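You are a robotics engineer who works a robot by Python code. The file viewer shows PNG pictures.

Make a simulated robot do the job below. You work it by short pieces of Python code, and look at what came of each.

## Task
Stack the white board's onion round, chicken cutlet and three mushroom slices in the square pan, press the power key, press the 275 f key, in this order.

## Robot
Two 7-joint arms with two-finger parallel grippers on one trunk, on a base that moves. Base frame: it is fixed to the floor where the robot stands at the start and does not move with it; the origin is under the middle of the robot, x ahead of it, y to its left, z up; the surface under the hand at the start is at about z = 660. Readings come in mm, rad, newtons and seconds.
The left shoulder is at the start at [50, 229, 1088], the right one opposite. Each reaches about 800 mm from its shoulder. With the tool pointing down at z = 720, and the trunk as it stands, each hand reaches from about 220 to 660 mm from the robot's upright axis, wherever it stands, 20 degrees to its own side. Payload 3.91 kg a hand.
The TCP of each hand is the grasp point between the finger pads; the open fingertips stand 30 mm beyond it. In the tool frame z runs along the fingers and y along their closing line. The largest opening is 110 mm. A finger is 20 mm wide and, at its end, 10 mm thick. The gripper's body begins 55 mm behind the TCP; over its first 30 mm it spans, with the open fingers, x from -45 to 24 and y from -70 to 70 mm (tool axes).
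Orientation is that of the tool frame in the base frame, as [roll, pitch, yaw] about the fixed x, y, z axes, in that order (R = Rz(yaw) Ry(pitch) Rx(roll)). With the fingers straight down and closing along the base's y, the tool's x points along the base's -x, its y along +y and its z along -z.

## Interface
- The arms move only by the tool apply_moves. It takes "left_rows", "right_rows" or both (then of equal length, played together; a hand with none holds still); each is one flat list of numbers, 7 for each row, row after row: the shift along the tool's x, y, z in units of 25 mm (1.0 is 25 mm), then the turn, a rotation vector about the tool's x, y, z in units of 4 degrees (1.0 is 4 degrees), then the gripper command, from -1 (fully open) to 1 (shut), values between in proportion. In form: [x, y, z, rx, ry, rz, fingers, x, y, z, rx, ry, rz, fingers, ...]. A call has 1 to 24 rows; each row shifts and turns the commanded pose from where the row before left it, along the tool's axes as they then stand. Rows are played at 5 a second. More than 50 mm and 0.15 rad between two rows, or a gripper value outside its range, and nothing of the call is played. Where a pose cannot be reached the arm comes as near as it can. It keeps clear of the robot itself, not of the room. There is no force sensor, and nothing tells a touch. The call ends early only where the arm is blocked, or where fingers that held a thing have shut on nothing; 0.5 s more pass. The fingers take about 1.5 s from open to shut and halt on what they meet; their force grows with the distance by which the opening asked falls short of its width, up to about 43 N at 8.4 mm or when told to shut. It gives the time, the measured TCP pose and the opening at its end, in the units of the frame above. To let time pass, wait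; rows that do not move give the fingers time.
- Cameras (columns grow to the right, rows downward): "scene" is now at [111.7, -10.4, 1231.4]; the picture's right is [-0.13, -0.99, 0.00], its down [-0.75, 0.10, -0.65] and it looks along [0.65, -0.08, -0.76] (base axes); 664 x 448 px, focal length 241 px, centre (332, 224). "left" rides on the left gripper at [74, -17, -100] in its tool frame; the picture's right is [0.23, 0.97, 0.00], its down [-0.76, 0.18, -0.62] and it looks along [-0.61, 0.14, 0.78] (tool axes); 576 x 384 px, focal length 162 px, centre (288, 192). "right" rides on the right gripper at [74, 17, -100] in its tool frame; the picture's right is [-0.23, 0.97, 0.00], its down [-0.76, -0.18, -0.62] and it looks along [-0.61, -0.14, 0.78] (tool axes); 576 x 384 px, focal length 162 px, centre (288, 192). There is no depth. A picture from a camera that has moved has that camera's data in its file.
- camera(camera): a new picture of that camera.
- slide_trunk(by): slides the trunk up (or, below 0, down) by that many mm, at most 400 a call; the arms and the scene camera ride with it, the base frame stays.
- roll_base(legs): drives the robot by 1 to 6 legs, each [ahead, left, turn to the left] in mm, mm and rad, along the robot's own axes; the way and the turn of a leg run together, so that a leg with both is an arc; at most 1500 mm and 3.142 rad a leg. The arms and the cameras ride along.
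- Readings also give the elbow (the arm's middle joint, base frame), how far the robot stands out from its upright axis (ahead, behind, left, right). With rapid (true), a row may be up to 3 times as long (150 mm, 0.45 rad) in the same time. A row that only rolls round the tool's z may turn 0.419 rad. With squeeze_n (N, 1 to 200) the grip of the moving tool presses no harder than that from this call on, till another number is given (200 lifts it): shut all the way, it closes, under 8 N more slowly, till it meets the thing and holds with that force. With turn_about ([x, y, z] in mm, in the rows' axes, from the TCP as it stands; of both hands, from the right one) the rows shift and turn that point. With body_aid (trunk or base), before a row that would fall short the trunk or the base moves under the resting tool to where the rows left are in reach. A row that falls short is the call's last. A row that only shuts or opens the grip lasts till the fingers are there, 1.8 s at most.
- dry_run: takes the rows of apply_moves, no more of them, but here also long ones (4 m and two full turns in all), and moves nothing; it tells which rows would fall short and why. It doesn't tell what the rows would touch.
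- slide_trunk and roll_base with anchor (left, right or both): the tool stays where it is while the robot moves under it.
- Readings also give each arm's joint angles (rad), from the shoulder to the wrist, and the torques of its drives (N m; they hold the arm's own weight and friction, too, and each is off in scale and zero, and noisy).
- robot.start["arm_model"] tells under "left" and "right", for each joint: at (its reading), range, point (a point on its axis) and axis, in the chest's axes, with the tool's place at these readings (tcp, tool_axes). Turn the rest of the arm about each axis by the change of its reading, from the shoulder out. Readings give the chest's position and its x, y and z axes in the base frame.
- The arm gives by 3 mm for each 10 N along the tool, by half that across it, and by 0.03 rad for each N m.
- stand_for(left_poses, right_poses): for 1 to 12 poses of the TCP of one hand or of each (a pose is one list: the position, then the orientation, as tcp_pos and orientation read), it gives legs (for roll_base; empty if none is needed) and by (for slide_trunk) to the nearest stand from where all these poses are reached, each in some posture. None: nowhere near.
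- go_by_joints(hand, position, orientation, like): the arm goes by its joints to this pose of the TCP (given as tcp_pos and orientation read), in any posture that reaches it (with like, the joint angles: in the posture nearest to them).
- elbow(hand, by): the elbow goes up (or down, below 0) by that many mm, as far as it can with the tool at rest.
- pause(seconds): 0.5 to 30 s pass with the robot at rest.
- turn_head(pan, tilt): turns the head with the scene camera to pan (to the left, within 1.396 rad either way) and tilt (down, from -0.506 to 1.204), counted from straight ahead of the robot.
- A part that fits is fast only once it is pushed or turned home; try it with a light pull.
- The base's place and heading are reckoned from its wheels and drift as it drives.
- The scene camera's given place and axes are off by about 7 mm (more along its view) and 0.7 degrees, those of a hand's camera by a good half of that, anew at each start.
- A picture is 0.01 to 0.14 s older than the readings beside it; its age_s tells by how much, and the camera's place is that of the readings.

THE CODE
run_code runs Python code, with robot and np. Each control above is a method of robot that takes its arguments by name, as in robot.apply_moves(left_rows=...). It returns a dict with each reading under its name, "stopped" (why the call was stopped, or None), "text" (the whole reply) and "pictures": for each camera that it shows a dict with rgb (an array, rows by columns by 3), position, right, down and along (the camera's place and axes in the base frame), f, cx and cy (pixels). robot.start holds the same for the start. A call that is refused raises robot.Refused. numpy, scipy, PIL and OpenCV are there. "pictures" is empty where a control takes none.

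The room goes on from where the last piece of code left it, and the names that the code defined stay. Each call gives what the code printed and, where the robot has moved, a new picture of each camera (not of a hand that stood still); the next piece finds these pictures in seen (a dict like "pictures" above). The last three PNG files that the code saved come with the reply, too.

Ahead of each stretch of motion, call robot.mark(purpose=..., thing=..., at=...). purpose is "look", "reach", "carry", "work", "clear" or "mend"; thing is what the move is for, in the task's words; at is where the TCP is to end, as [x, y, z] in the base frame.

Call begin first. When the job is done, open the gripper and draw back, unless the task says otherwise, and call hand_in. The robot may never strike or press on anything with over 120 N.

Request:
begin()

```text
The code runs in /workdir/runs/start0.
time: 0.0
left_tcp_pos: [469.9, 96.6, 1028.8]
left_orientation: [-3.141, -0.001, -3.14]
left_opening: 109.9
left_joint angles: [1.559, 0.419, -1.138, 1.573, 1.56, -1.998, 1.15]
left_joint torques: [13.84, -0.03, 7.7, 0.21, -0.04, 0.11, -0.06]
left_elbow: [340.5, 339.5, 1095.5]
right_tcp_pos: [345.6, -232.6, 1024.5]
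right_orientation: [-3.141, 0.0, 3.141]
right_opening: 109.9
right_joint angles: [1.482, 0.988, -0.995, 2.166, -1.316, 2.011, -1.922]
right_joint torques: [9.22, 0.56, 5.42, -1.03, 0.01, 0.01, 0.02]
right_elbow: [234.8, -480.1, 1082.4]
trunk travel left (down, up): [-308.0, 195.0]
robot x, y, heading: [1.2, -0.9, -0.004]
stands out: [516.0, 295.0, 409.0, 548.0]
chest position: [-0.6, 0.5, 1087.8]
chest axes: [[1.0, 0.0, 0.0], [0.0, 1.0, 0.0], [0.0, 0.0, 1.0]]
head pan, tilt: [-0.126, 0.859]
at 0 s; pictures: scene, right, left
```

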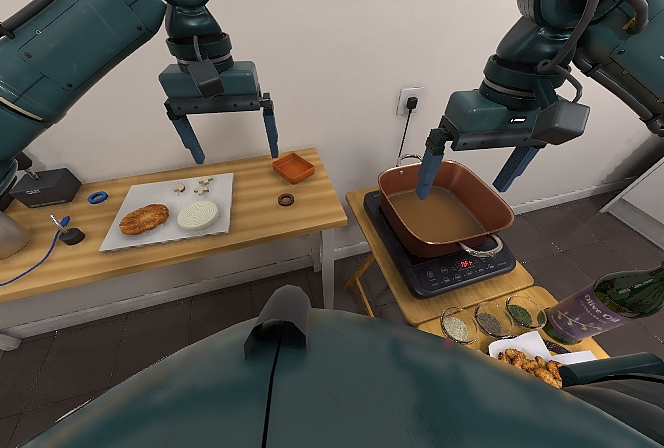

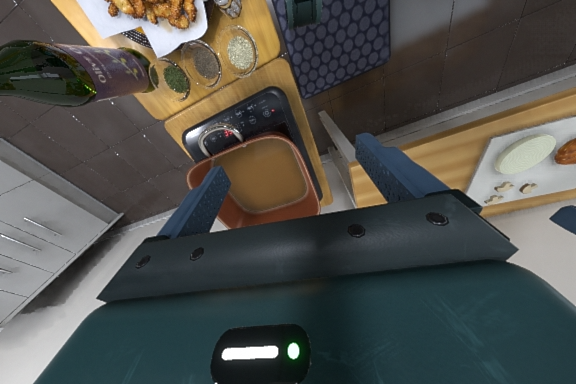

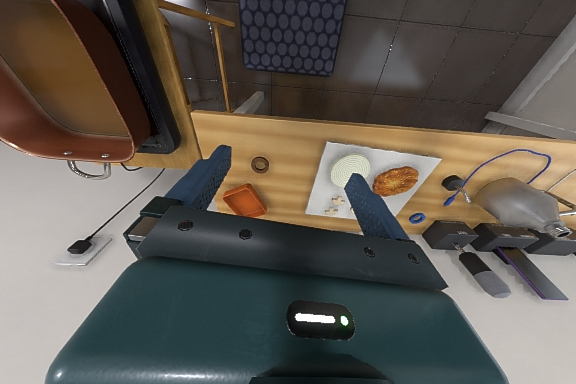

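```python
import json, cv2
from PIL import Image
s=robot.start
print(s.keys())
print(s['text'])
print(json.dumps(s['arm_model'],default=lambda o: o.tolist() if hasattr(o,'tolist') else str(o)))
for k,p in s['pictures'].items():
    print(k,{a:b for a,b in p.items() if a!='rgb'},p['rgb'].shape)
def crop(p,box,scale,name):
    im=Image.fromarray(np.asarray(p['rgb']).astype(np.uint8)).crop(box)
    im=im.resize((int(im.width*scale),int(im.height*scale)),Image.BICUBIC)
    im.save(name)
P0=s['pictures']
crop(P0['scene'],(80,140,260,280),6,'a.png')
crop(P0['scene'],(340,135,560,355),5,'b.png')
crop(P0['right'],(150,60,350,240),5,'c.png')
```

```text
dict_keys(['stopped', 'text', 'time', 'left_tcp_pos', 'left_orientation', 'left_opening', 'left_joint angles', 'left_joint torques', 'left_elbow', 'right_tcp_pos', 'right_orientation', 'right_opening', 'right_joint angles', 'right_joint torques', 'right_elbow', 'trunk travel left (down, up)', 'robot x, y, heading', 'stands out', 'chest position', 'chest axes', 'head pan, tilt', 'pictures', 'arm_model'])
time: 0.0
left_tcp_pos: [469.9, 96.6, 1028.8]
left_orientation: [-3.141, -0.001, -3.14]
left_opening: 109.9
left_joint angles: [1.559, 0.419, -1.138, 1.573, 1.56, -1.998, 1.15]
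left_joint torques: [13.84, -0.03, 7.7, 0.21, -0.04, 0.11, -0.06]
left_elbow: [340.5, 339.5, 1095.5]
right_tcp_pos: [345.6, -232.6, 1024.5]
right_orientation: [-3.141, 0.0, 3.141]
right_opening: 109.9
right_joint angles: [1.482, 0.988, -0.995, 2.166, -1.316, 2.011, -1.922]
right_joint torques: [9.22, 0.56, 5.42, -1.03, 0.01, 0.01, 0.02]
right_elbow: [234.8, -480.1, 1082.4]
trunk travel left (down, up): [-308.0, 195.0]
robot x, y, heading: [1.2, -0.9, -0.004]
stands out: [516.0, 295.0, 409.0, 548.0]
chest position: [-0.6, 0.5, 1087.8]
chest axes: [[1.0, 0.0, 0.0], [0.0, 1.0, 0.0], [0.0, 0.0, 1.0]]
head pan, tilt: [-0.126, 0.859]
{"left": {"at": [1.5591, 0.41818, -1.13761, 1.57219, 1.55998, -1.99927, 1.14947], "range": [[-1.15192, 2.96706], [-0.40143, 2.56563], [-2.56563, 2.56563], [0.03491, 2.51327], [-2.86234, 2.86234], [-2.00713, 2.00713], [-3.00197, 3.00197]], "point": [[50.0, 164.6, 0.0], [50.0, 229.0, 0.0], [135.0, 266.8, -1.0], [340.7, 338.3, 5.0], [394.7, 266.7, 44.7], [470.7, 97.4, 129.5], [470.7, 97.4, 74.5]], "axis": [[0.0, -1.0, 0.0], [0.0116, 0.0, 0.9999], [-0.9138, -0.4061, 0.0106], [0.1599, -0.3836, -0.9095], [-0.3721, 0.83, -0.4155], [-0.9125, -0.409, 0.0002], [0.0002, 0.0001, 1.0]], "slides": [false, false, false, false, false, false, false], "tcp": [470.6, 97.4, -60.5], "tool_axes": [[-1.0, -0.0001, 0.0002], [-0.0001, 1.0, -0.0001], [-0.0002, -0.0001, -1.0]]}, "right": {"at": [1.48161, 0.98855, -0.99484, 2.16526, -1.3158, 2.00992, -1.92196], "range": [[-1.15192, 2.96706], [-0.40143, 2.56563], [-2.56563, 2.56563], [0.03491, 2.51327], [-2.86234, 2.86234], [-2.00713, 2.00713], [-3.00197, 3.00197]], "point": [[50.0, -164.6, 0.0], [50.0, -229.0, 0.0], [100.9, -306.7, -4.6], [234.7, -478.7, -5.6], [282.1, -405.8, 39.8], [345.6, -232.4, 126.5], [345.6, -232.4, 71.5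]], "axis": [[0.0, -1.0, 0.0], [-0.0891, 0.0, -0.996], [0.5478, -0.8352, -0.049], [-0.3784, -0.2995, 0.8759], [0.3114, 0.8499, 0.4252], [-0.939, 0.344, 0.0], [0.0, -0.0001, -1.0]], "slides": [false, false, false, false, false, false, false], "tcp": [345.6, -232.4, -63.5], "tool_axes": [[-1.0, 0.0, 0.0], [0.0, 1.0, -0.0001], [0.0, -0.0001, -1.0]]}}
scene {'position': array([ 111.7,  -10.4, 1231.4]), 'right': array([-0.1256, -0.9921,  0.    ]), 'down': array([-0.7516,  0.0951, -0.6528]), 'along': array([ 0.6476, -0.082 , -0.7576]), 'f': 241.3, 'cx': 332.0, 'cy': 224.0, 'age_s': 0.04} (448, 664, 3)
right {'position': array([ 271.1, -215.1, 1126.4]), 'right': array([ 2.292e-01,  9.733e-01, -9.000e-04]), 'down': array([ 0.7609, -0.1787,  0.6237]), 'along': array([ 0.607 , -0.1435, -0.7817]), 'f': 161.9, 'cx': 288.0, 'cy': 192.0, 'age_s': 0.03} (384, 576, 3)
left {'position': array([ 396.8,   79.4, 1127.4]), 'right': array([-2.270e-01,  9.739e-01, -5.000e-04]), 'down': array([0.7621, 0.178 , 0.6226]), 'along': array([ 0.6064,  0.1409, -0.7826]), 'f': 161.9, 'cx': 288.0, 'cy': 192.0, 'age_s': 0.034} (384, 576, 3)
at 0 s; pictures: a.png, b.png, c.png
```

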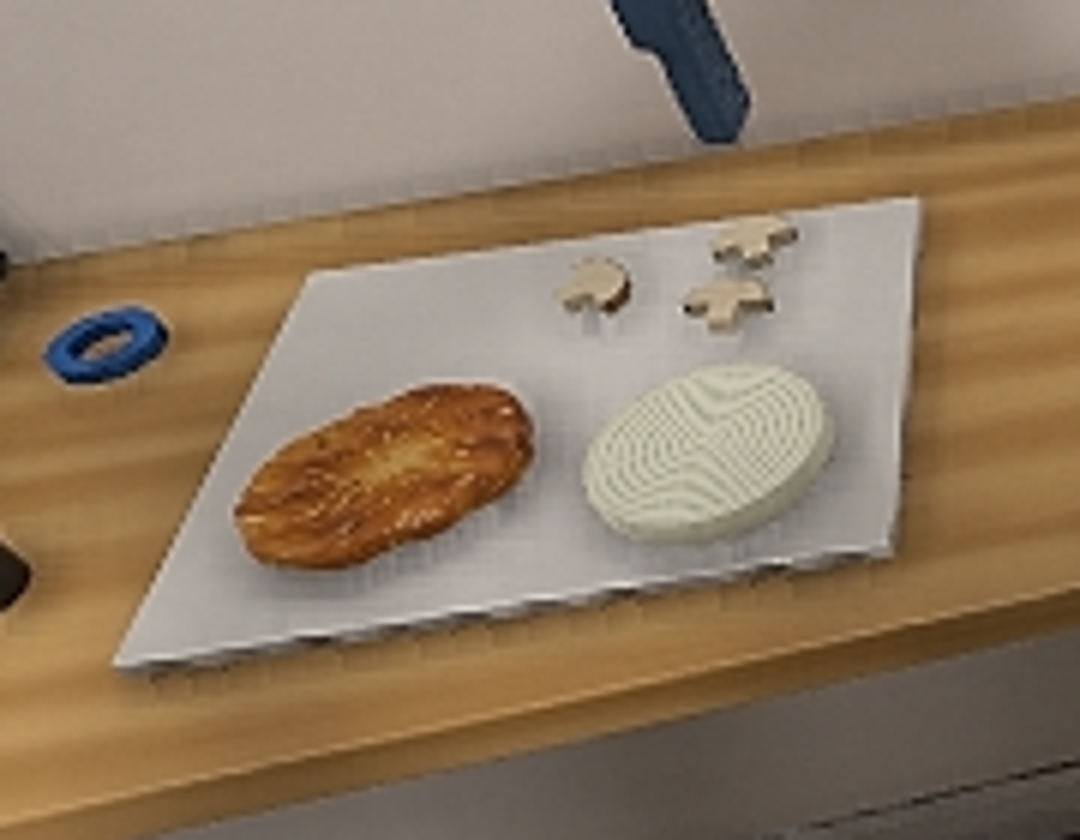

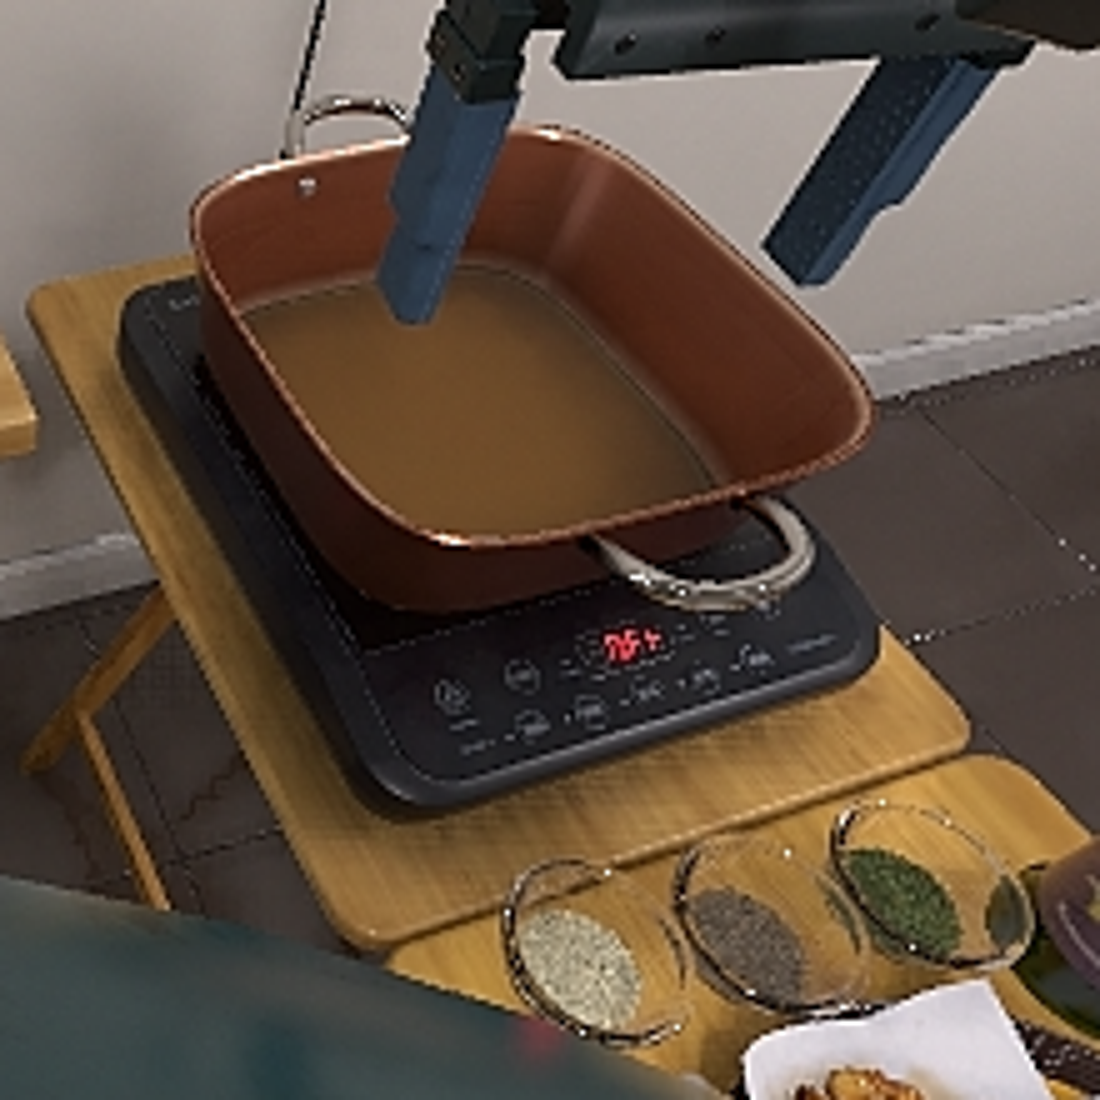

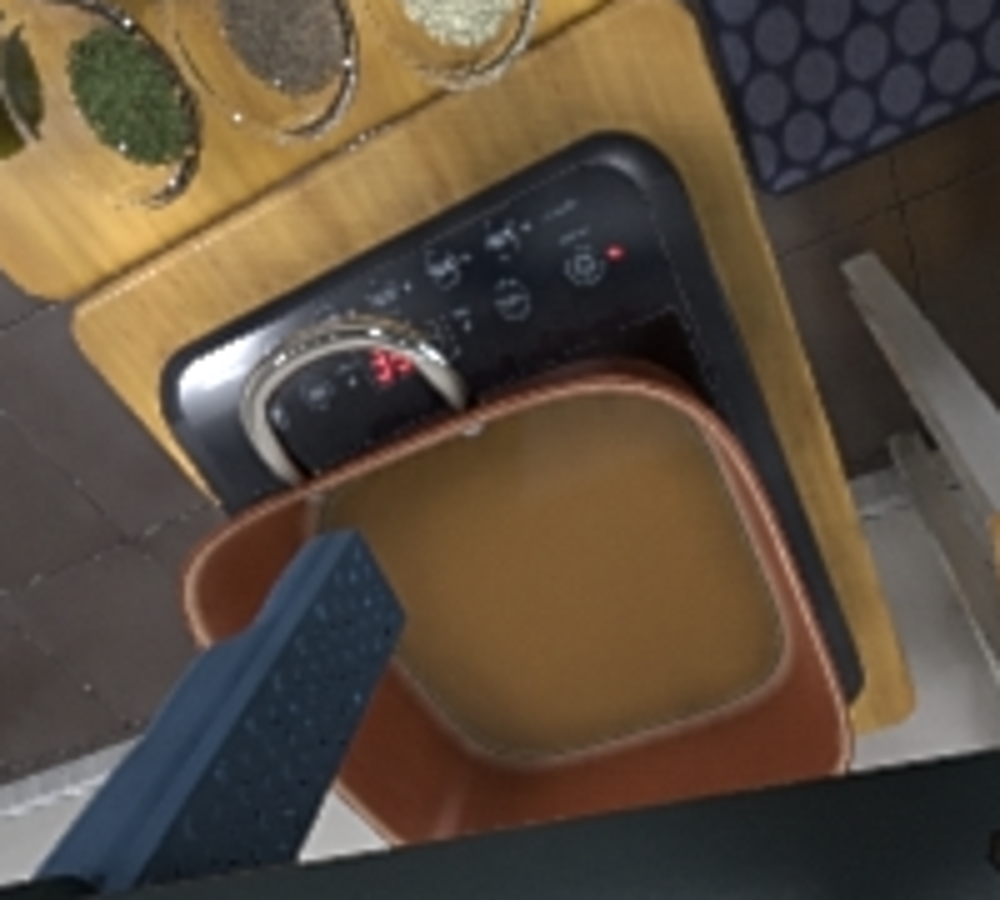

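```python
def avgpic(cam,n=8):
    ps=[robot.camera(camera=cam)['pictures'][cam] for i in range(n)]
    p=dict(ps[-1]); p['rgb']=np.mean([np.asarray(q['rgb']).astype(float) for q in ps],0)
    p['sd']=np.std([np.asarray(q['rgb']).astype(float) for q in ps],0).mean()
    return p
def ray(p,u,v):
    d=np.array(p['along'])+(u-p['cx'])/p['f']*np.array(p['right'])+(v-p['cy'])/p['f']*np.array(p['down'])
    return np.array(p['position'],float),d/np.linalg.norm(d)
def onz(p,u,v,z):
    o,d=ray(p,u,v); return o+d*(z-o[2])/d[2]
def proj(p,X):
    X=np.asarray(X,float)-np.array(p['position'])
    a=X@np.array(p['along'])
    return np.stack([p['cx']+p['f']*(X@np.array(p['right']))/a,p['cy']+p['f']*(X@np.array(p['down']))/a],-1)
def tri(obs):
    A=np.zeros((3,3));b=np.zeros(3)
    for p,u,v in obs:
        o,d=ray(p,u,v);M=np.eye(3)-np.outer(d,d);A+=M;b+=M@o
    X=np.linalg.solve(A,b)
    return X.round(1),[ (proj(p,X)-[u,v]).round(1) for p,u,v in obs]
def ortho(p,x0,x1,y0,y1,z,s,name=None,grid=50):
    # up = +x, left=+y
    xs=x1-(np.arange(int((x1-x0)*s))+.5)/s; ys=y1-(np.arange(int((y1-y0)*s))+.5)/s
    X,Y=np.meshgrid(xs,ys,indexing='ij')
    uv=proj(p,np.stack([X,Y,np.full_like(X,z)],-1)).astype(np.float32)-0.5
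    im=cv2.remap(np.clip(p['rgb'],0,255).astype(np.uint8),uv[...,0],uv[...,1],cv2.INTER_CUBIC)
    if grid:
        ov=im.copy()
        for x in np.arange(np.ceil(x0/grid)*grid,x1,grid):
            r=int((x1-x)*s);cv2.line(ov,(0,r),(im.shape[1],r),(0,255,255),1)
        for y in np.arange(np.ceil(y0/grid)*grid,y1,grid):
            c=int((y1-y)*s);cv2.line(ov,(c,0),(c,im.shape[0]),(0,255,255),1)
        im=cv2.addWeighted(ov,.3,im,.7,0)
        for x in np.arange(np.ceil(x0/grid)*grid,x1,grid):
            r=int((x1-x)*s);cv2.putText(im,str(int(x)),(2,r-2),0,.4,(255,0,0),1)
        for y in np.arange(np.ceil(y0/grid)*grid,y1,grid):
            c=int((y1-y)*s);cv2.putText(im,str(int(y)),(c+2,12),0,.4,(255,0,0),1)
    if name: Image.fromarray(im).save(name)
    return im
A0={c:avgpic(c) for c in ['scene','left','right']}
for c in A0: print(c,A0[c]['sd'],A0[c]['position'])
crop(A0['left'],(290,125,460,235),6,'a.png')
crop(A0['left'],(0,0,280,260),4,'b.png')
crop(A0['scene'],(0,0,664,448),2,'c.png')
```

```text
scene 0.6873298212094751 [ 111.7  -10.4 1231.4]
left 5.093856551911564 [ 396.8   79.4 1127.4]
right 3.4599139333384596 [ 271.1 -215.1 1126.4]
at 0 s; pictures: a.png, b.png, c.png
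```

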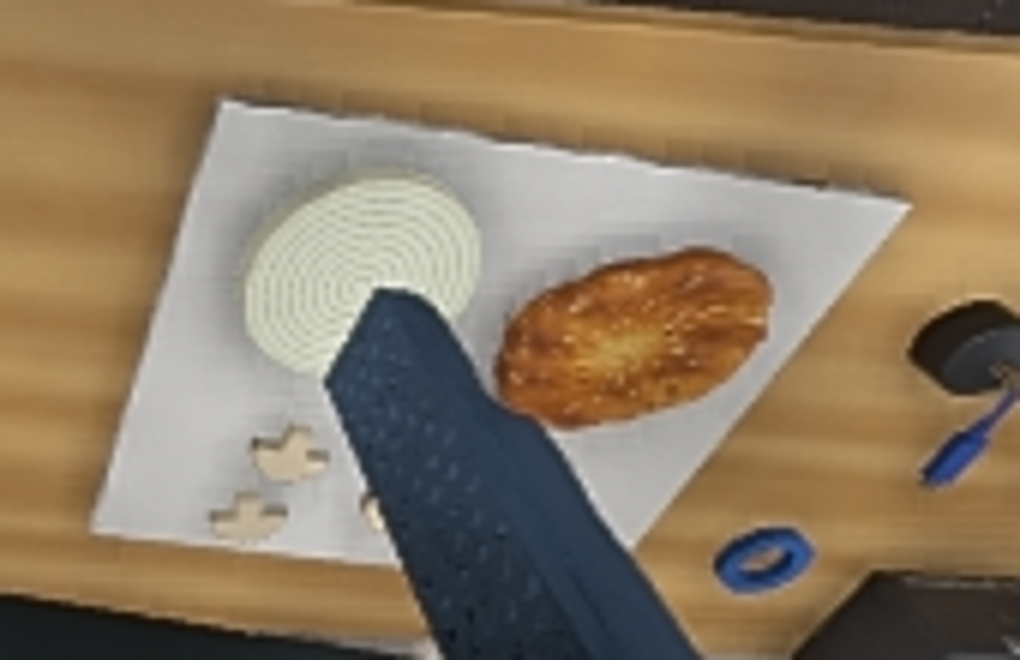

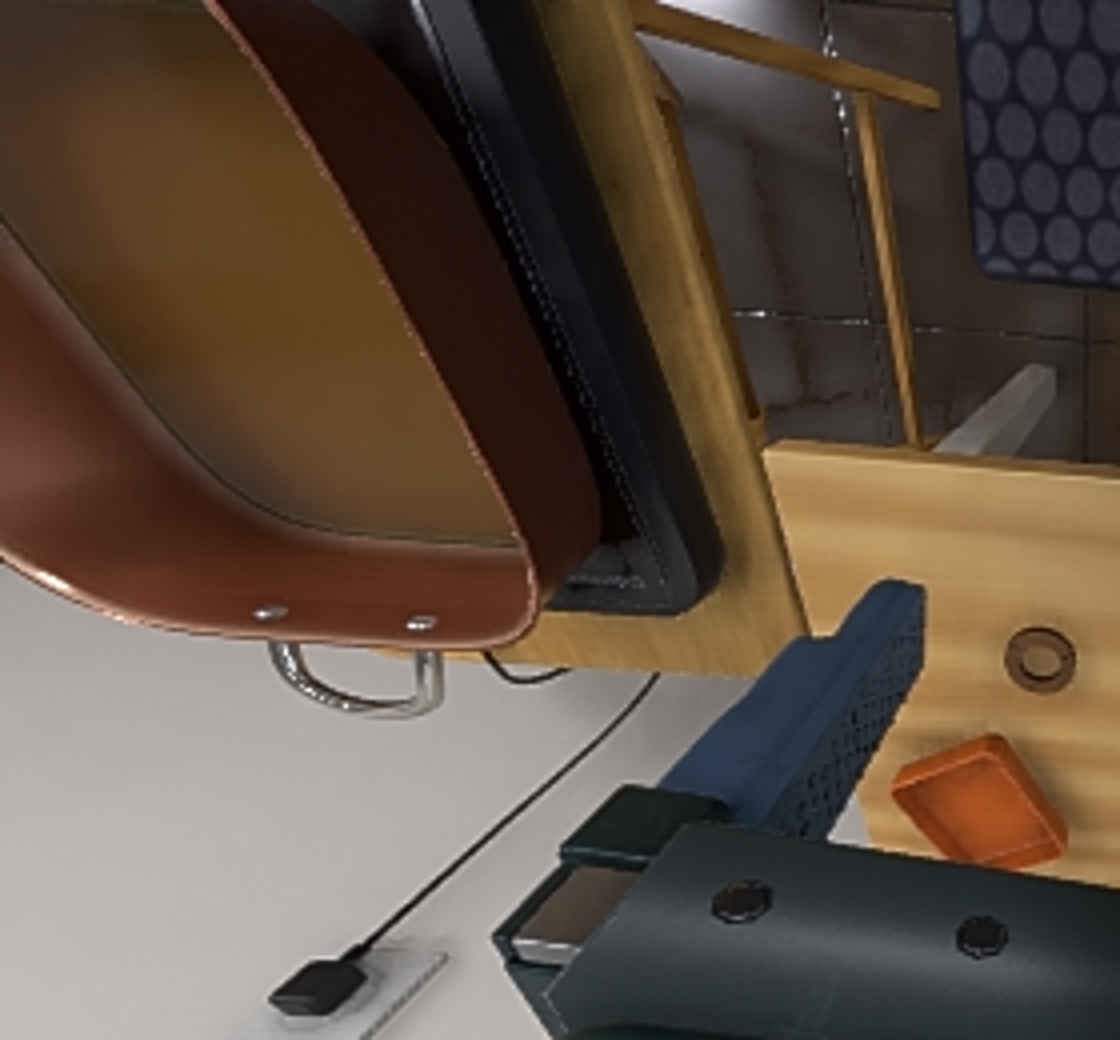

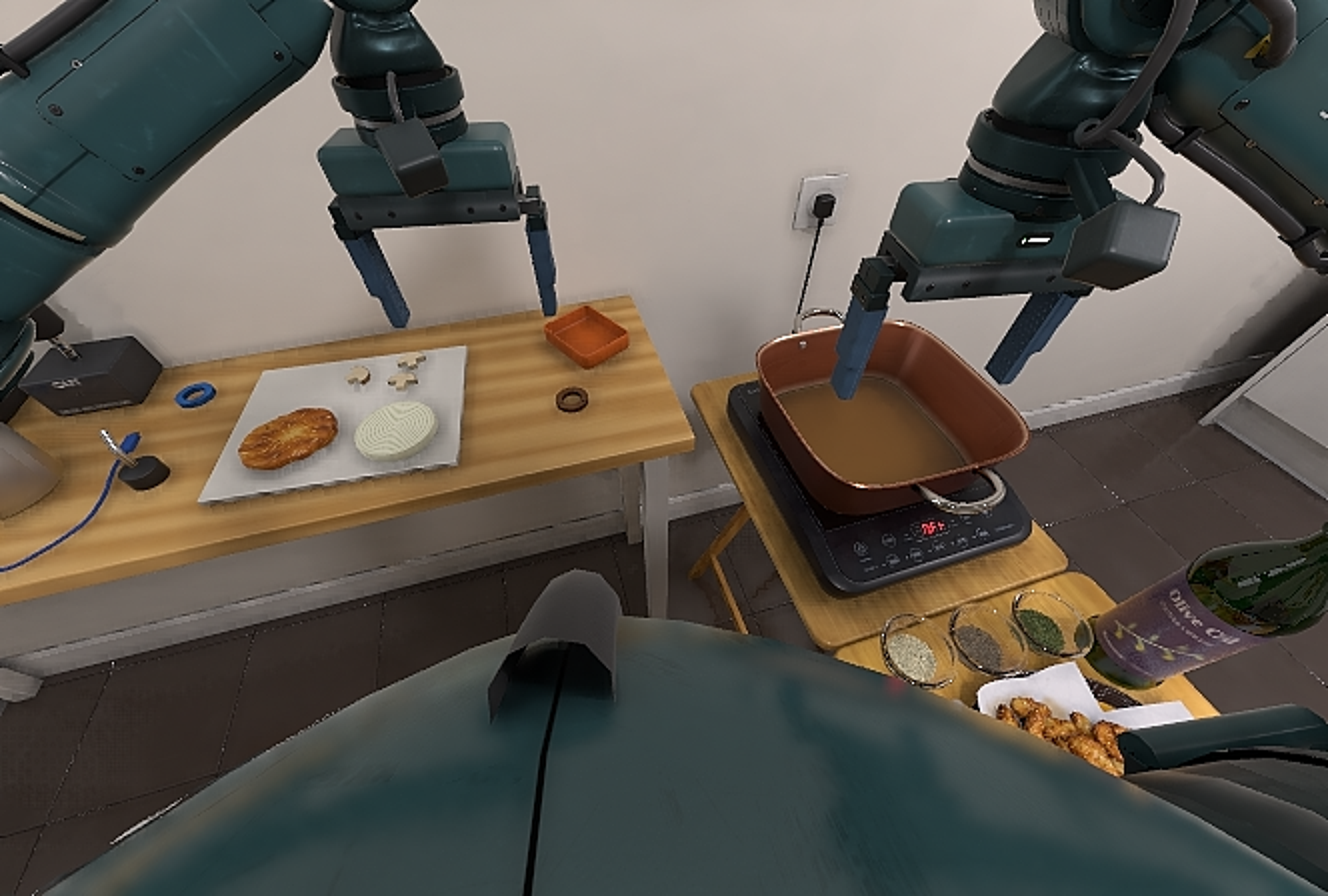

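```python
S,L,R=A0['scene'],A0['left'],A0['right']
def c_(x0,y0,s): return lambda u,v:(x0+u/s,y0+v/s)
sa=c_(80,140,6); la=c_(290,125,6); sb=c_(340,135,5); rc=c_(150,60,5); lb=c_(0,0,4)
print('board near right',tri([(S,*sa(893,545)),(L,*la(221,100))]))
print('board near left',tri([(S,*sa(113,663)),(L,*la(912,206))]))
print('board far right',tri([(S,*sa(920,198)),(L,*la(90,530))]))
print('mush1',tri([(S,*sa(727,298)),(L,*la(287,457))]))
print('mush2',tri([(S,*sa(752,235)),(L,*la(246,521))]))
print('cutlet',tri([(S,*sa(392,465)),(L,*la(625,350))]))
print('ring',tri([(S,286,199),(L,*lb(1040,660))]))
print('table corner',tri([(S,347.5,218.5),(L,*lb(764,450))]))
print('rivet',tri([(S,*sb(308,186)),(L,*lb(421,624))]))
print('power',tri([(S,*sb(451,694)),(R,*rc(584,266))]))
print('k2',tri([(S,*sb(521,675)),(R,*rc(512,299))]))
print('k3',tri([(S,*sb(533,724)),(R,*rc(503,236))]))
print('k4',tri([(S,*sb(591,709)),(R,*rc(444,267))]))
print('disp',tri([(S,*sb(622,646)),(R,*rc(395,365))]))
print('tray corner',tri([(S,*sb(968,738)),(R,*rc(73,315))]))
print('tray far corner',tri([(S,*sb(28,296)),(R,*rc(912,716))]))
ortho(S,400,900,-50,800,665,1.4,'a.png')
ortho(S,100,800,-600,0,760,1.5,'b.png')
ortho(R,100,800,-600,0,760,1.5,'c.png');
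```

```text
board near right (array([510.1, 192.8, 776.7]), [array([-0.5,  0. ]), array([-0.5, -0.1])])
board near left (array([487.9, 476. , 777.4]), [array([-0.2, -0.1]), array([-0.2, -0.1])])
board far right (array([733.1, 210.1, 782.5]), [array([-0.2,  0. ]), array([-0.2, -0. ])])
mush1 (array([659.6, 284. , 788.6]), [array([0.1, 0. ]), array([0.1, 0. ])])
mush2 (array([700.1, 279.6, 792.5]), [array([0.2, 0. ]), array([0.1, 0. ])])
cutlet (array([569.7, 398.6, 788.6]), [array([-0.1, -0.1]), array([-0.1, -0.1])])
ring (array([601.6,  55.1, 779.1]), [array([-0.6,  0.4]), array([-0.8,  0.2])])
table corner (array([ 521.3, -100.5,  764.9]), [array([-0.9,  0.9]), array([-1.6,  0.6])])
rivet (array([ 645.3, -278. ,  801.5]), [array([-0.5,  1. ]), array([-1.4,  0.9])])
power (array([ 352.6, -276.7,  731.6]), [array([3.2, 2.2]), array([3.1, 2.4])])
k2 (array([ 357.8, -312.8,  732.9]), [array([3.4, 2. ]), array([3.2, 2.1])])
k3 (array([ 331.9, -306.2,  735.7]), [array([3.6, 2. ]), array([3.5, 2.3])])
k4 (array([ 337.4, -337.2,  733.4]), [array([3.5, 1.7]), array([3.4, 1.9])])
disp (array([ 379.9, -387.6,  707.3]), [array([4.2, 1.8]), array([3.8, 1.8])])
tray corner (array([ 318.8, -536.7,  698.5]), [array([4.5, 0.4]), array([4.1, 0.6])])
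tray far corner (array([ 749.9, -141.3,  639.6]), [array([0.2, 0.5]), array([0.2, 0.4])])
at 0 s; pictures: a.png, b.png, c.png
```

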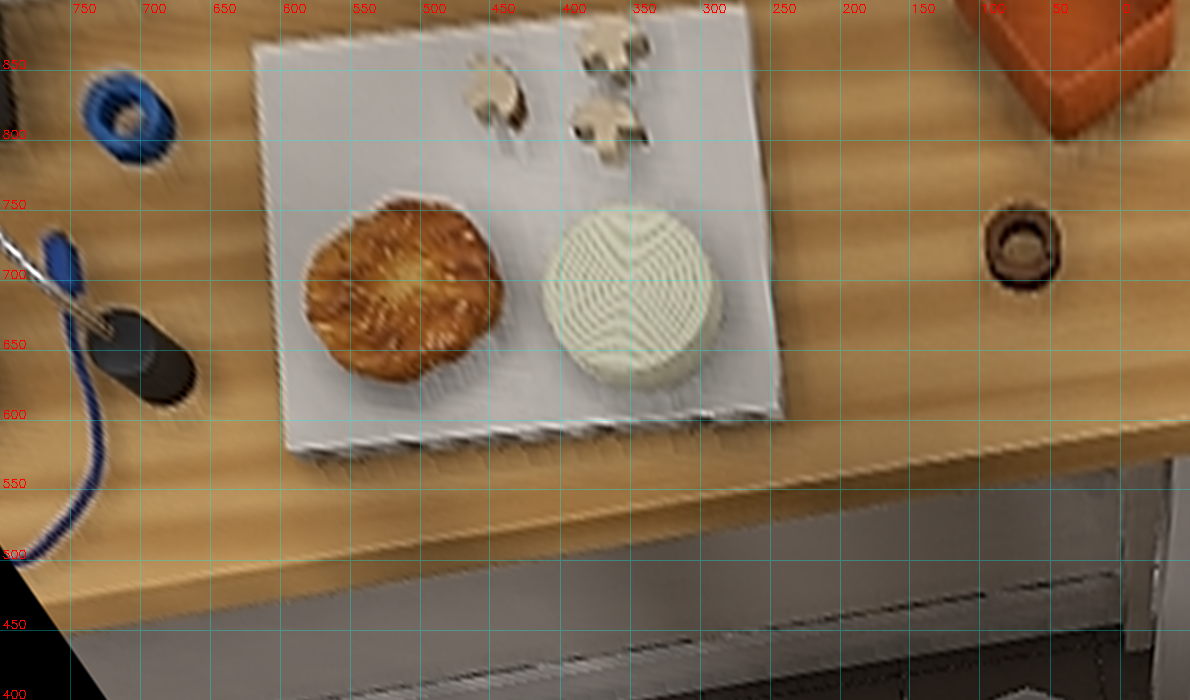

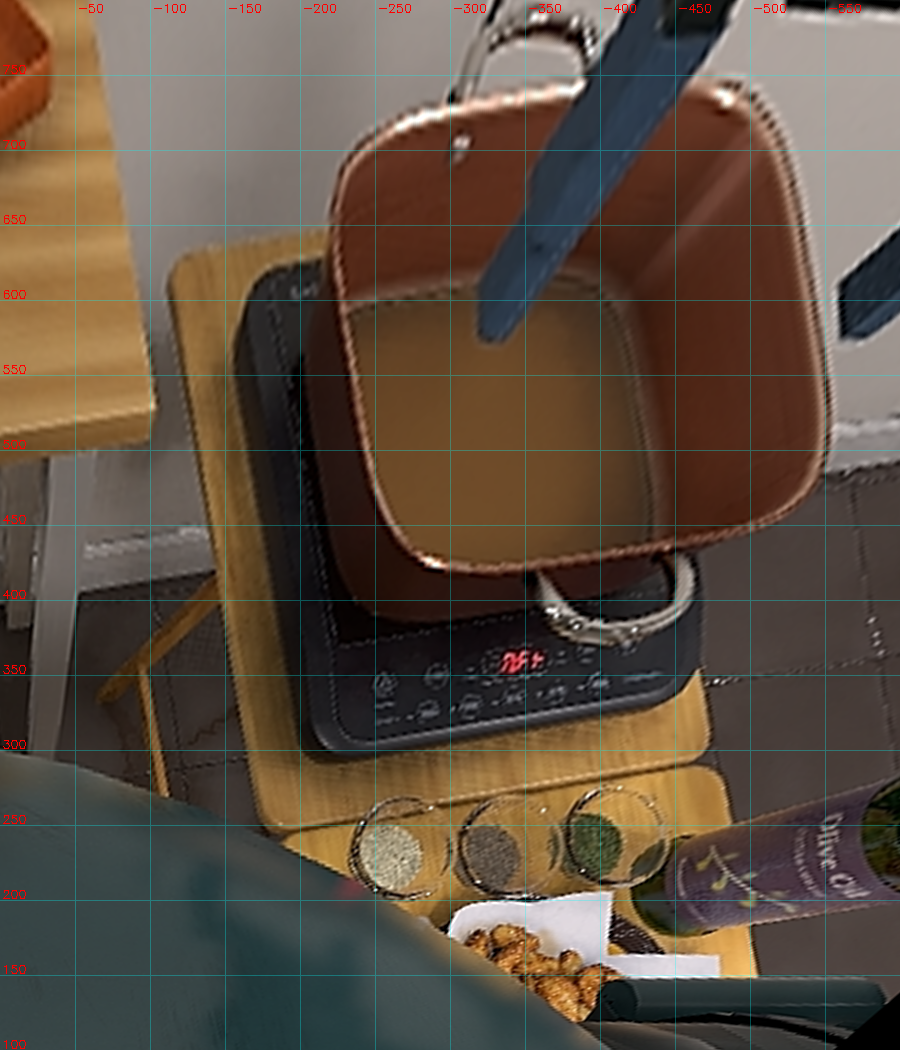

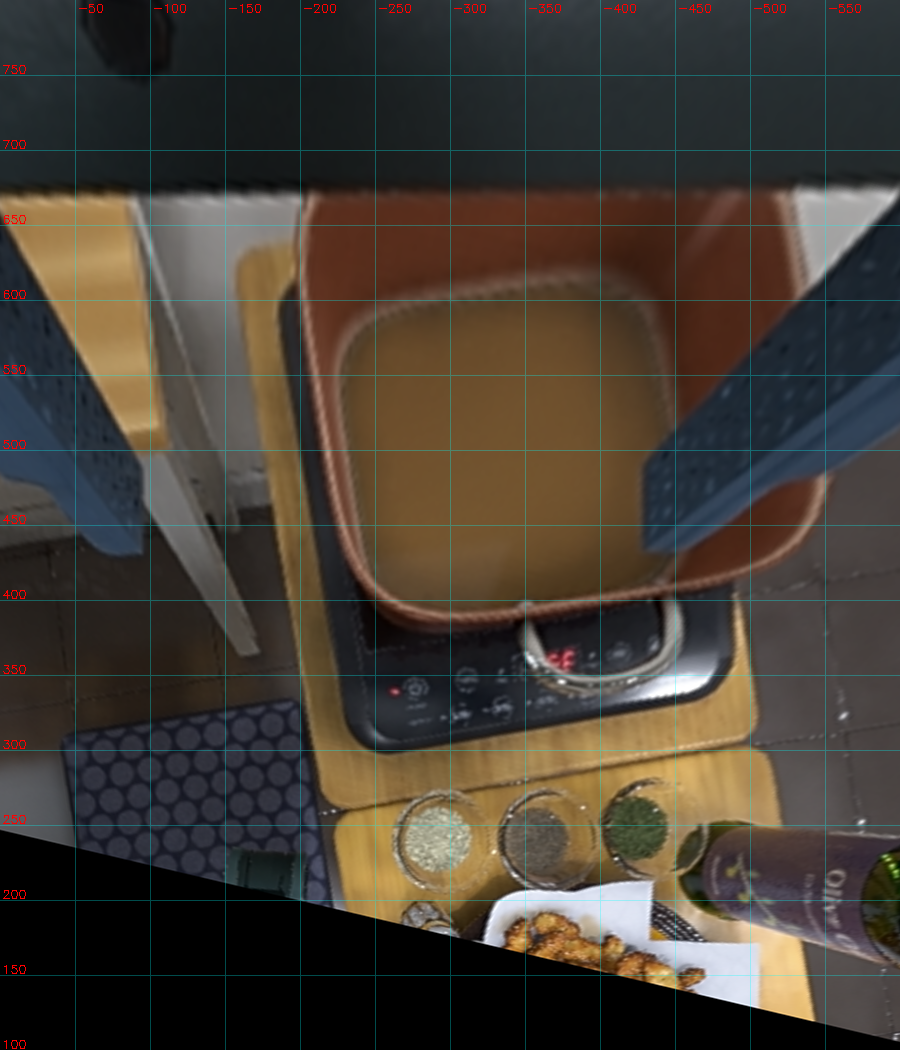

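```python
a=ortho(S,-100,1000,-700,1300,0,.5,grid=100); b=ortho(L,-100,1000,-700,1300,0,.5,grid=100); c=ortho(R,-100,1000,-700,1300,0,.5,grid=100)
Image.fromarray(np.vstack([a,b])).save('a.png');Image.fromarray(c).save('b.png')
a=ortho(S,470,750,170,500,790,2);b=ortho(L,470,750,170,500,790,2);c=ortho(R,470,750,170,500,790,2)
Image.fromarray(np.hstack([a,b,c])).save('c.png')
```

```text
at 0 s; pictures: a.png, b.png, c.png
```

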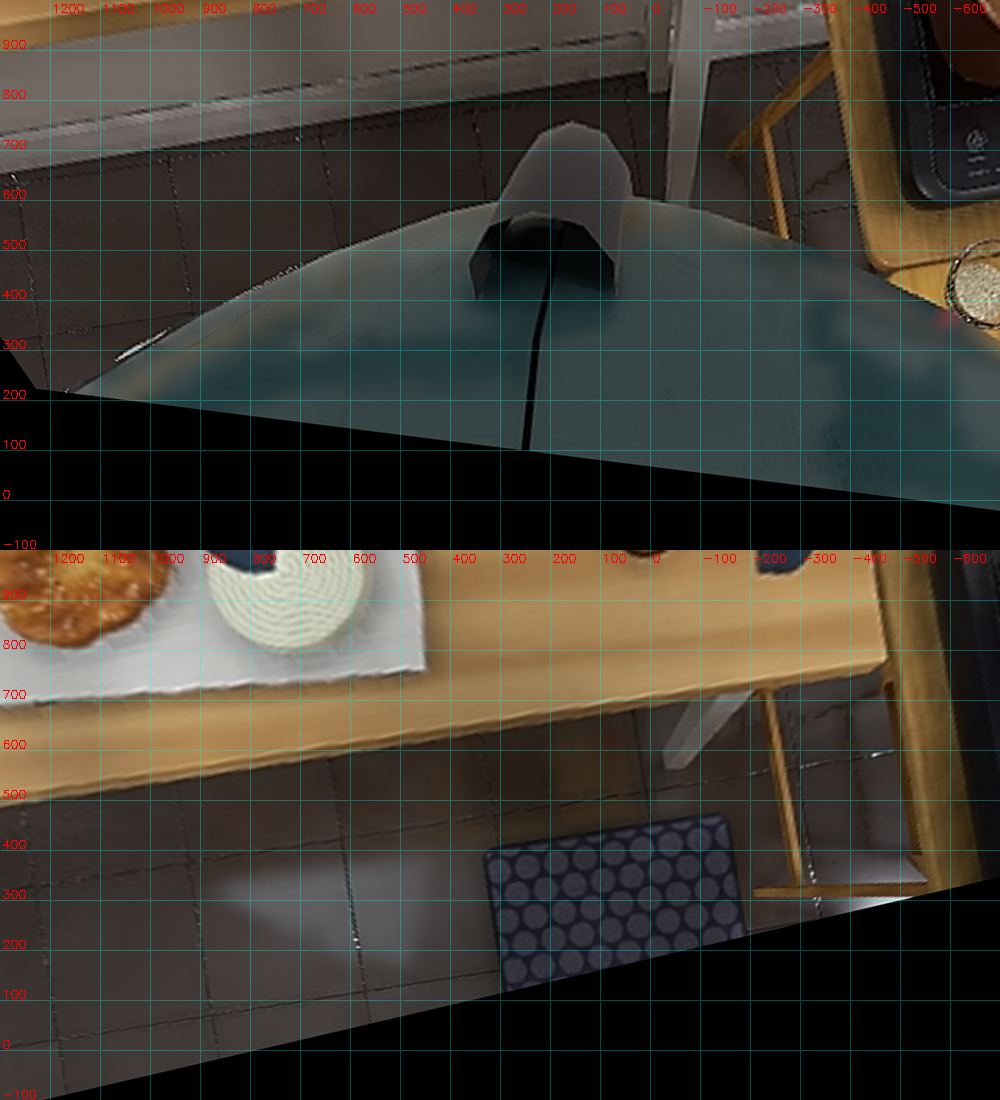

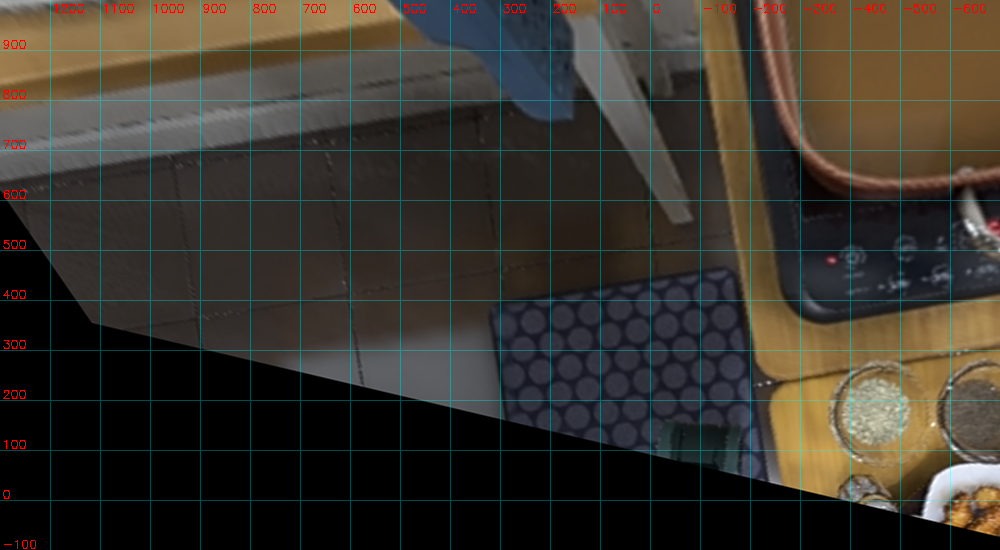

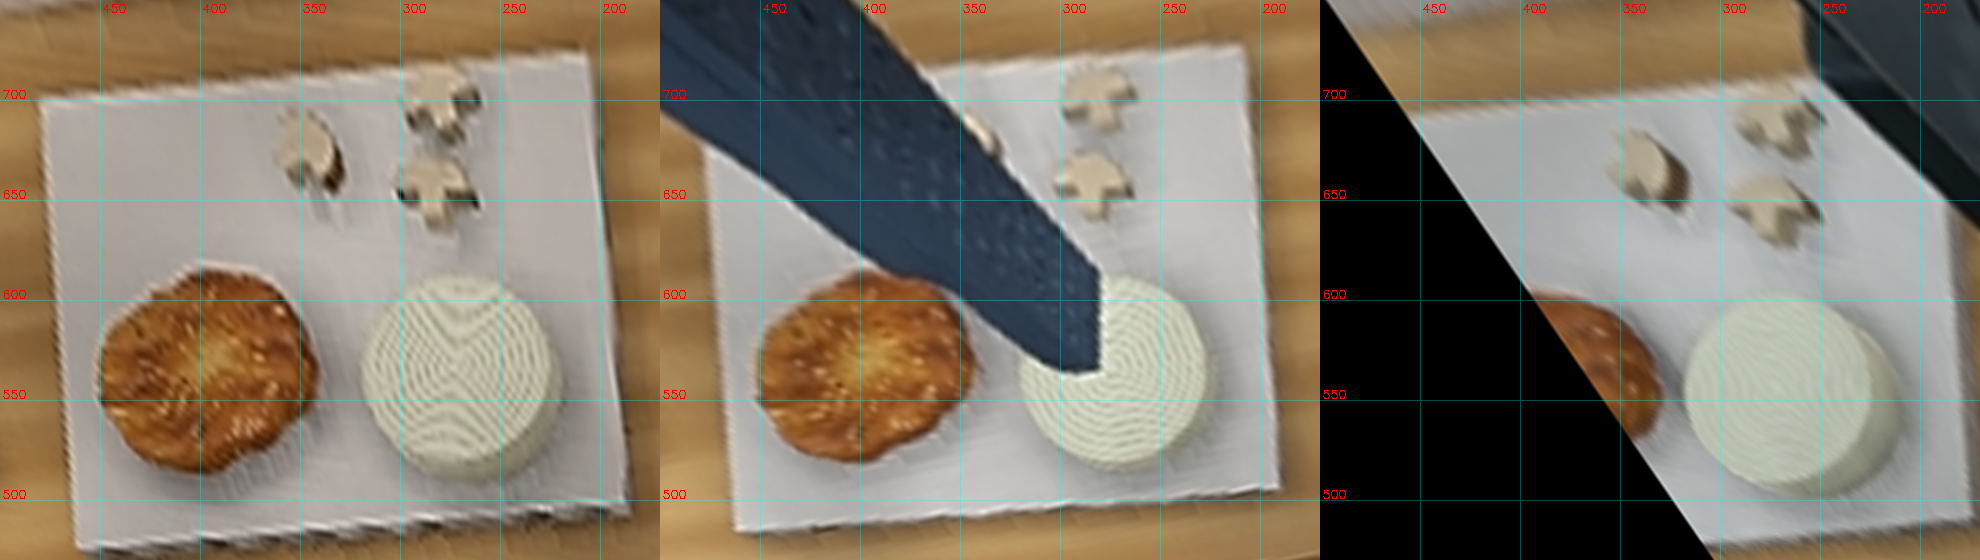

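```python
from scipy.spatial.transform import Rotation as Rot, Slerp
from scipy.optimize import least_squares
np.set_printoptions(suppress=True,precision=3,linewidth=150)
R0=np.diag([-1.,1,-1])
def Rpsi(psi): return Rot.from_euler('z',psi,degrees=True).as_matrix()@R0
def rpy(Rm): return Rot.from_matrix(Rm).as_euler('xyz')
def pose(p,psi): return [float(v) for v in list(p)+list(rpy(Rpsi(psi)))]
poses=[pose((565,272,808),-45),pose((566,396,808),-68),pose((700,280,808),0),pose((675,347,808),-60),pose((675,347,890),-60),pose((530,-340,750),-60),pose((530,-340,900),-60),pose((352,-277,750),0),pose((340,-400,750),0)]
r=robot.stand_for(right_poses=poses);print(r)
AM=s['arm_model']
def fk(hand,q):
    m=AM[hand];T=np.eye(4);pts=[]
    for i in range(7):
        a=np.array(m['axis'][i]);a=a/np.linalg.norm(a);p=np.array(m['point'][i])
        pts.append((T@np.r_[p,1])[:3])
        Ri=Rot.from_rotvec(a*(q[i]-m['at'][i])).as_matrix();Ti=np.eye(4);Ti[:3,:3]=Ri;Ti[:3,3]=p-Ri@p;T=T@Ti
    return (T@np.r_[m['tcp'],1])[:3],T[:3,:3]@np.array(m['tool_axes']).T,np.array(pts)
def ik(hand,p,Rm,q0):
    rg=np.array(AM[hand]['range']);q0=np.clip(q0,rg[:,0]+1e-3,rg[:,1]-1e-3)
    def f(q):
        t,Rr,_=fk(hand,q);return np.r_[t-p,200*Rot.from_matrix(Rr@Rm.T).as_rotvec(),0.5*(q-q0)]
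    o=least_squares(f,q0,bounds=(rg[:,0],rg[:,1]));return o.x,np.linalg.norm(o.fun[:6])
for base in [(160,280,0),(130,270,9)]:
    print(base);Rb=Rot.from_euler('z',base[2],degrees=True).as_matrix()
    for P in poses:
        q,e=ik('right',Rb.T@(np.array(P[:3])-[base[0],base[1],1088]),Rb.T@Rot.from_euler('xyz',P[3:]).as_matrix(),np.array(AM['right']['at']))
        print(P[:3],q.round(2),round(e,1),(Rb@fk('right',q)[2][3]+[base[0],base[1],1088]).round())
crop(R,(140,110,460,250),4,'a.png')
crop(L,(400,100,576,320),4,'b.png')
crop(S,(0,120,140,320),5,'c.png')
```

```text
{'stopped': None, 'text': 'legs: [[300.0, 225.0, 0.0]]\nby: 0.0', 'legs': [[300.0, 225.0, 0.0]], 'by': 0.0, 'pictures': {}}
(160, 280, 0)
[565.0, 272.0, 808.0] [ 1.14  0.28 -1.36  1.72 -1.97  1.71 -0.99] 0.0 [487. -17. 965.]
[566.0, 396.0, 808.0] [ 1.18 -0.11 -1.4   1.34 -2.    1.67 -0.56] 0.0 [494. 105. 975.]
[700.0, 280.0, 808.0] [ 1.32  0.08 -1.44  1.05 -1.85  1.54 -2.19] 0.0 [ 511.   46. 1013.]
[675.0, 347.0, 808.0] [ 1.29 -0.09 -1.41  0.97 -1.9   1.56 -1.06] 0.0 [ 506.   98. 1007.]
[675.0, 347.0, 890.0] [ 1.43 -0.08 -1.36  1.03 -1.81  1.69 -1.02] 0.0 [ 515.   94. 1050.]
[530.0, -340.0, 750.0] [ 0.95  1.42 -1.34  1.2  -1.51  1.18 -2.34] 0.0 [ 266. -253. 1054.]
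[530.0, -340.0, 900.0] [ 1.24  1.53 -1.22  1.33 -1.59  1.59 -2.3 ] 0.0 [ 241. -258. 1085.]
[352.0, -277.0, 750.0] [ 0.24  1.98 -1.23  1.96 -1.57  0.55 -3.  ] 14.9 [ 192. -241. 1192.]
[340.0, -400.0, 750.0] [-0.07  1.98 -1.13  1.71 -1.57  0.34 -3.  ] 60.0 [ 226. -241. 1192.]
(130, 270, 9)
[565.0, 272.0, 808.0] [ 1.13  0.43 -1.31  1.74 -1.96  1.7  -0.97] 0.0 [493. -18. 968.]
[566.0, 396.0, 808.0] [ 1.19  0.04 -1.35  1.36 -1.99  1.67 -0.54] 0.0 [500. 104. 975.]
[700.0, 280.0, 808.0] [ 1.31  0.25 -1.4   1.08 -1.84  1.54 -2.16] 0.0 [ 516.   42. 1012.]
[675.0, 347.0, 808.0] [ 1.29  0.08 -1.37  1.01 -1.9   1.57 -1.04] 0.0 [ 512.   95. 1006.]
[675.0, 347.0, 890.0] [ 1.42  0.09 -1.33  1.06 -1.81  1.7  -1.  ] 0.0 [ 521.   91. 1047.]
[530.0, -340.0, 750.0] [ 0.98  1.58 -1.51  1.21 -1.36  1.07 -2.36] 0.0 [ 278. -252. 1079.]
[530.0, -340.0, 900.0] [ 1.28  1.72 -1.33  1.34 -1.52  1.53 -2.31] 0.0 [ 241. -258. 1100.]
[352.0, -277.0, 750.0] [ 0.53  2.05 -1.57  1.97 -1.57  0.53 -3.  ] 15.3 [ 198. -239. 1195.]
[340.0, -400.0, 750.0] [ 0.27  2.   -1.53  1.72 -1.57  0.31 -3.  ] 60.2 [ 232. -240. 1194.]
at 0 s; pictures: scene, a.png, b.png, c.png
```

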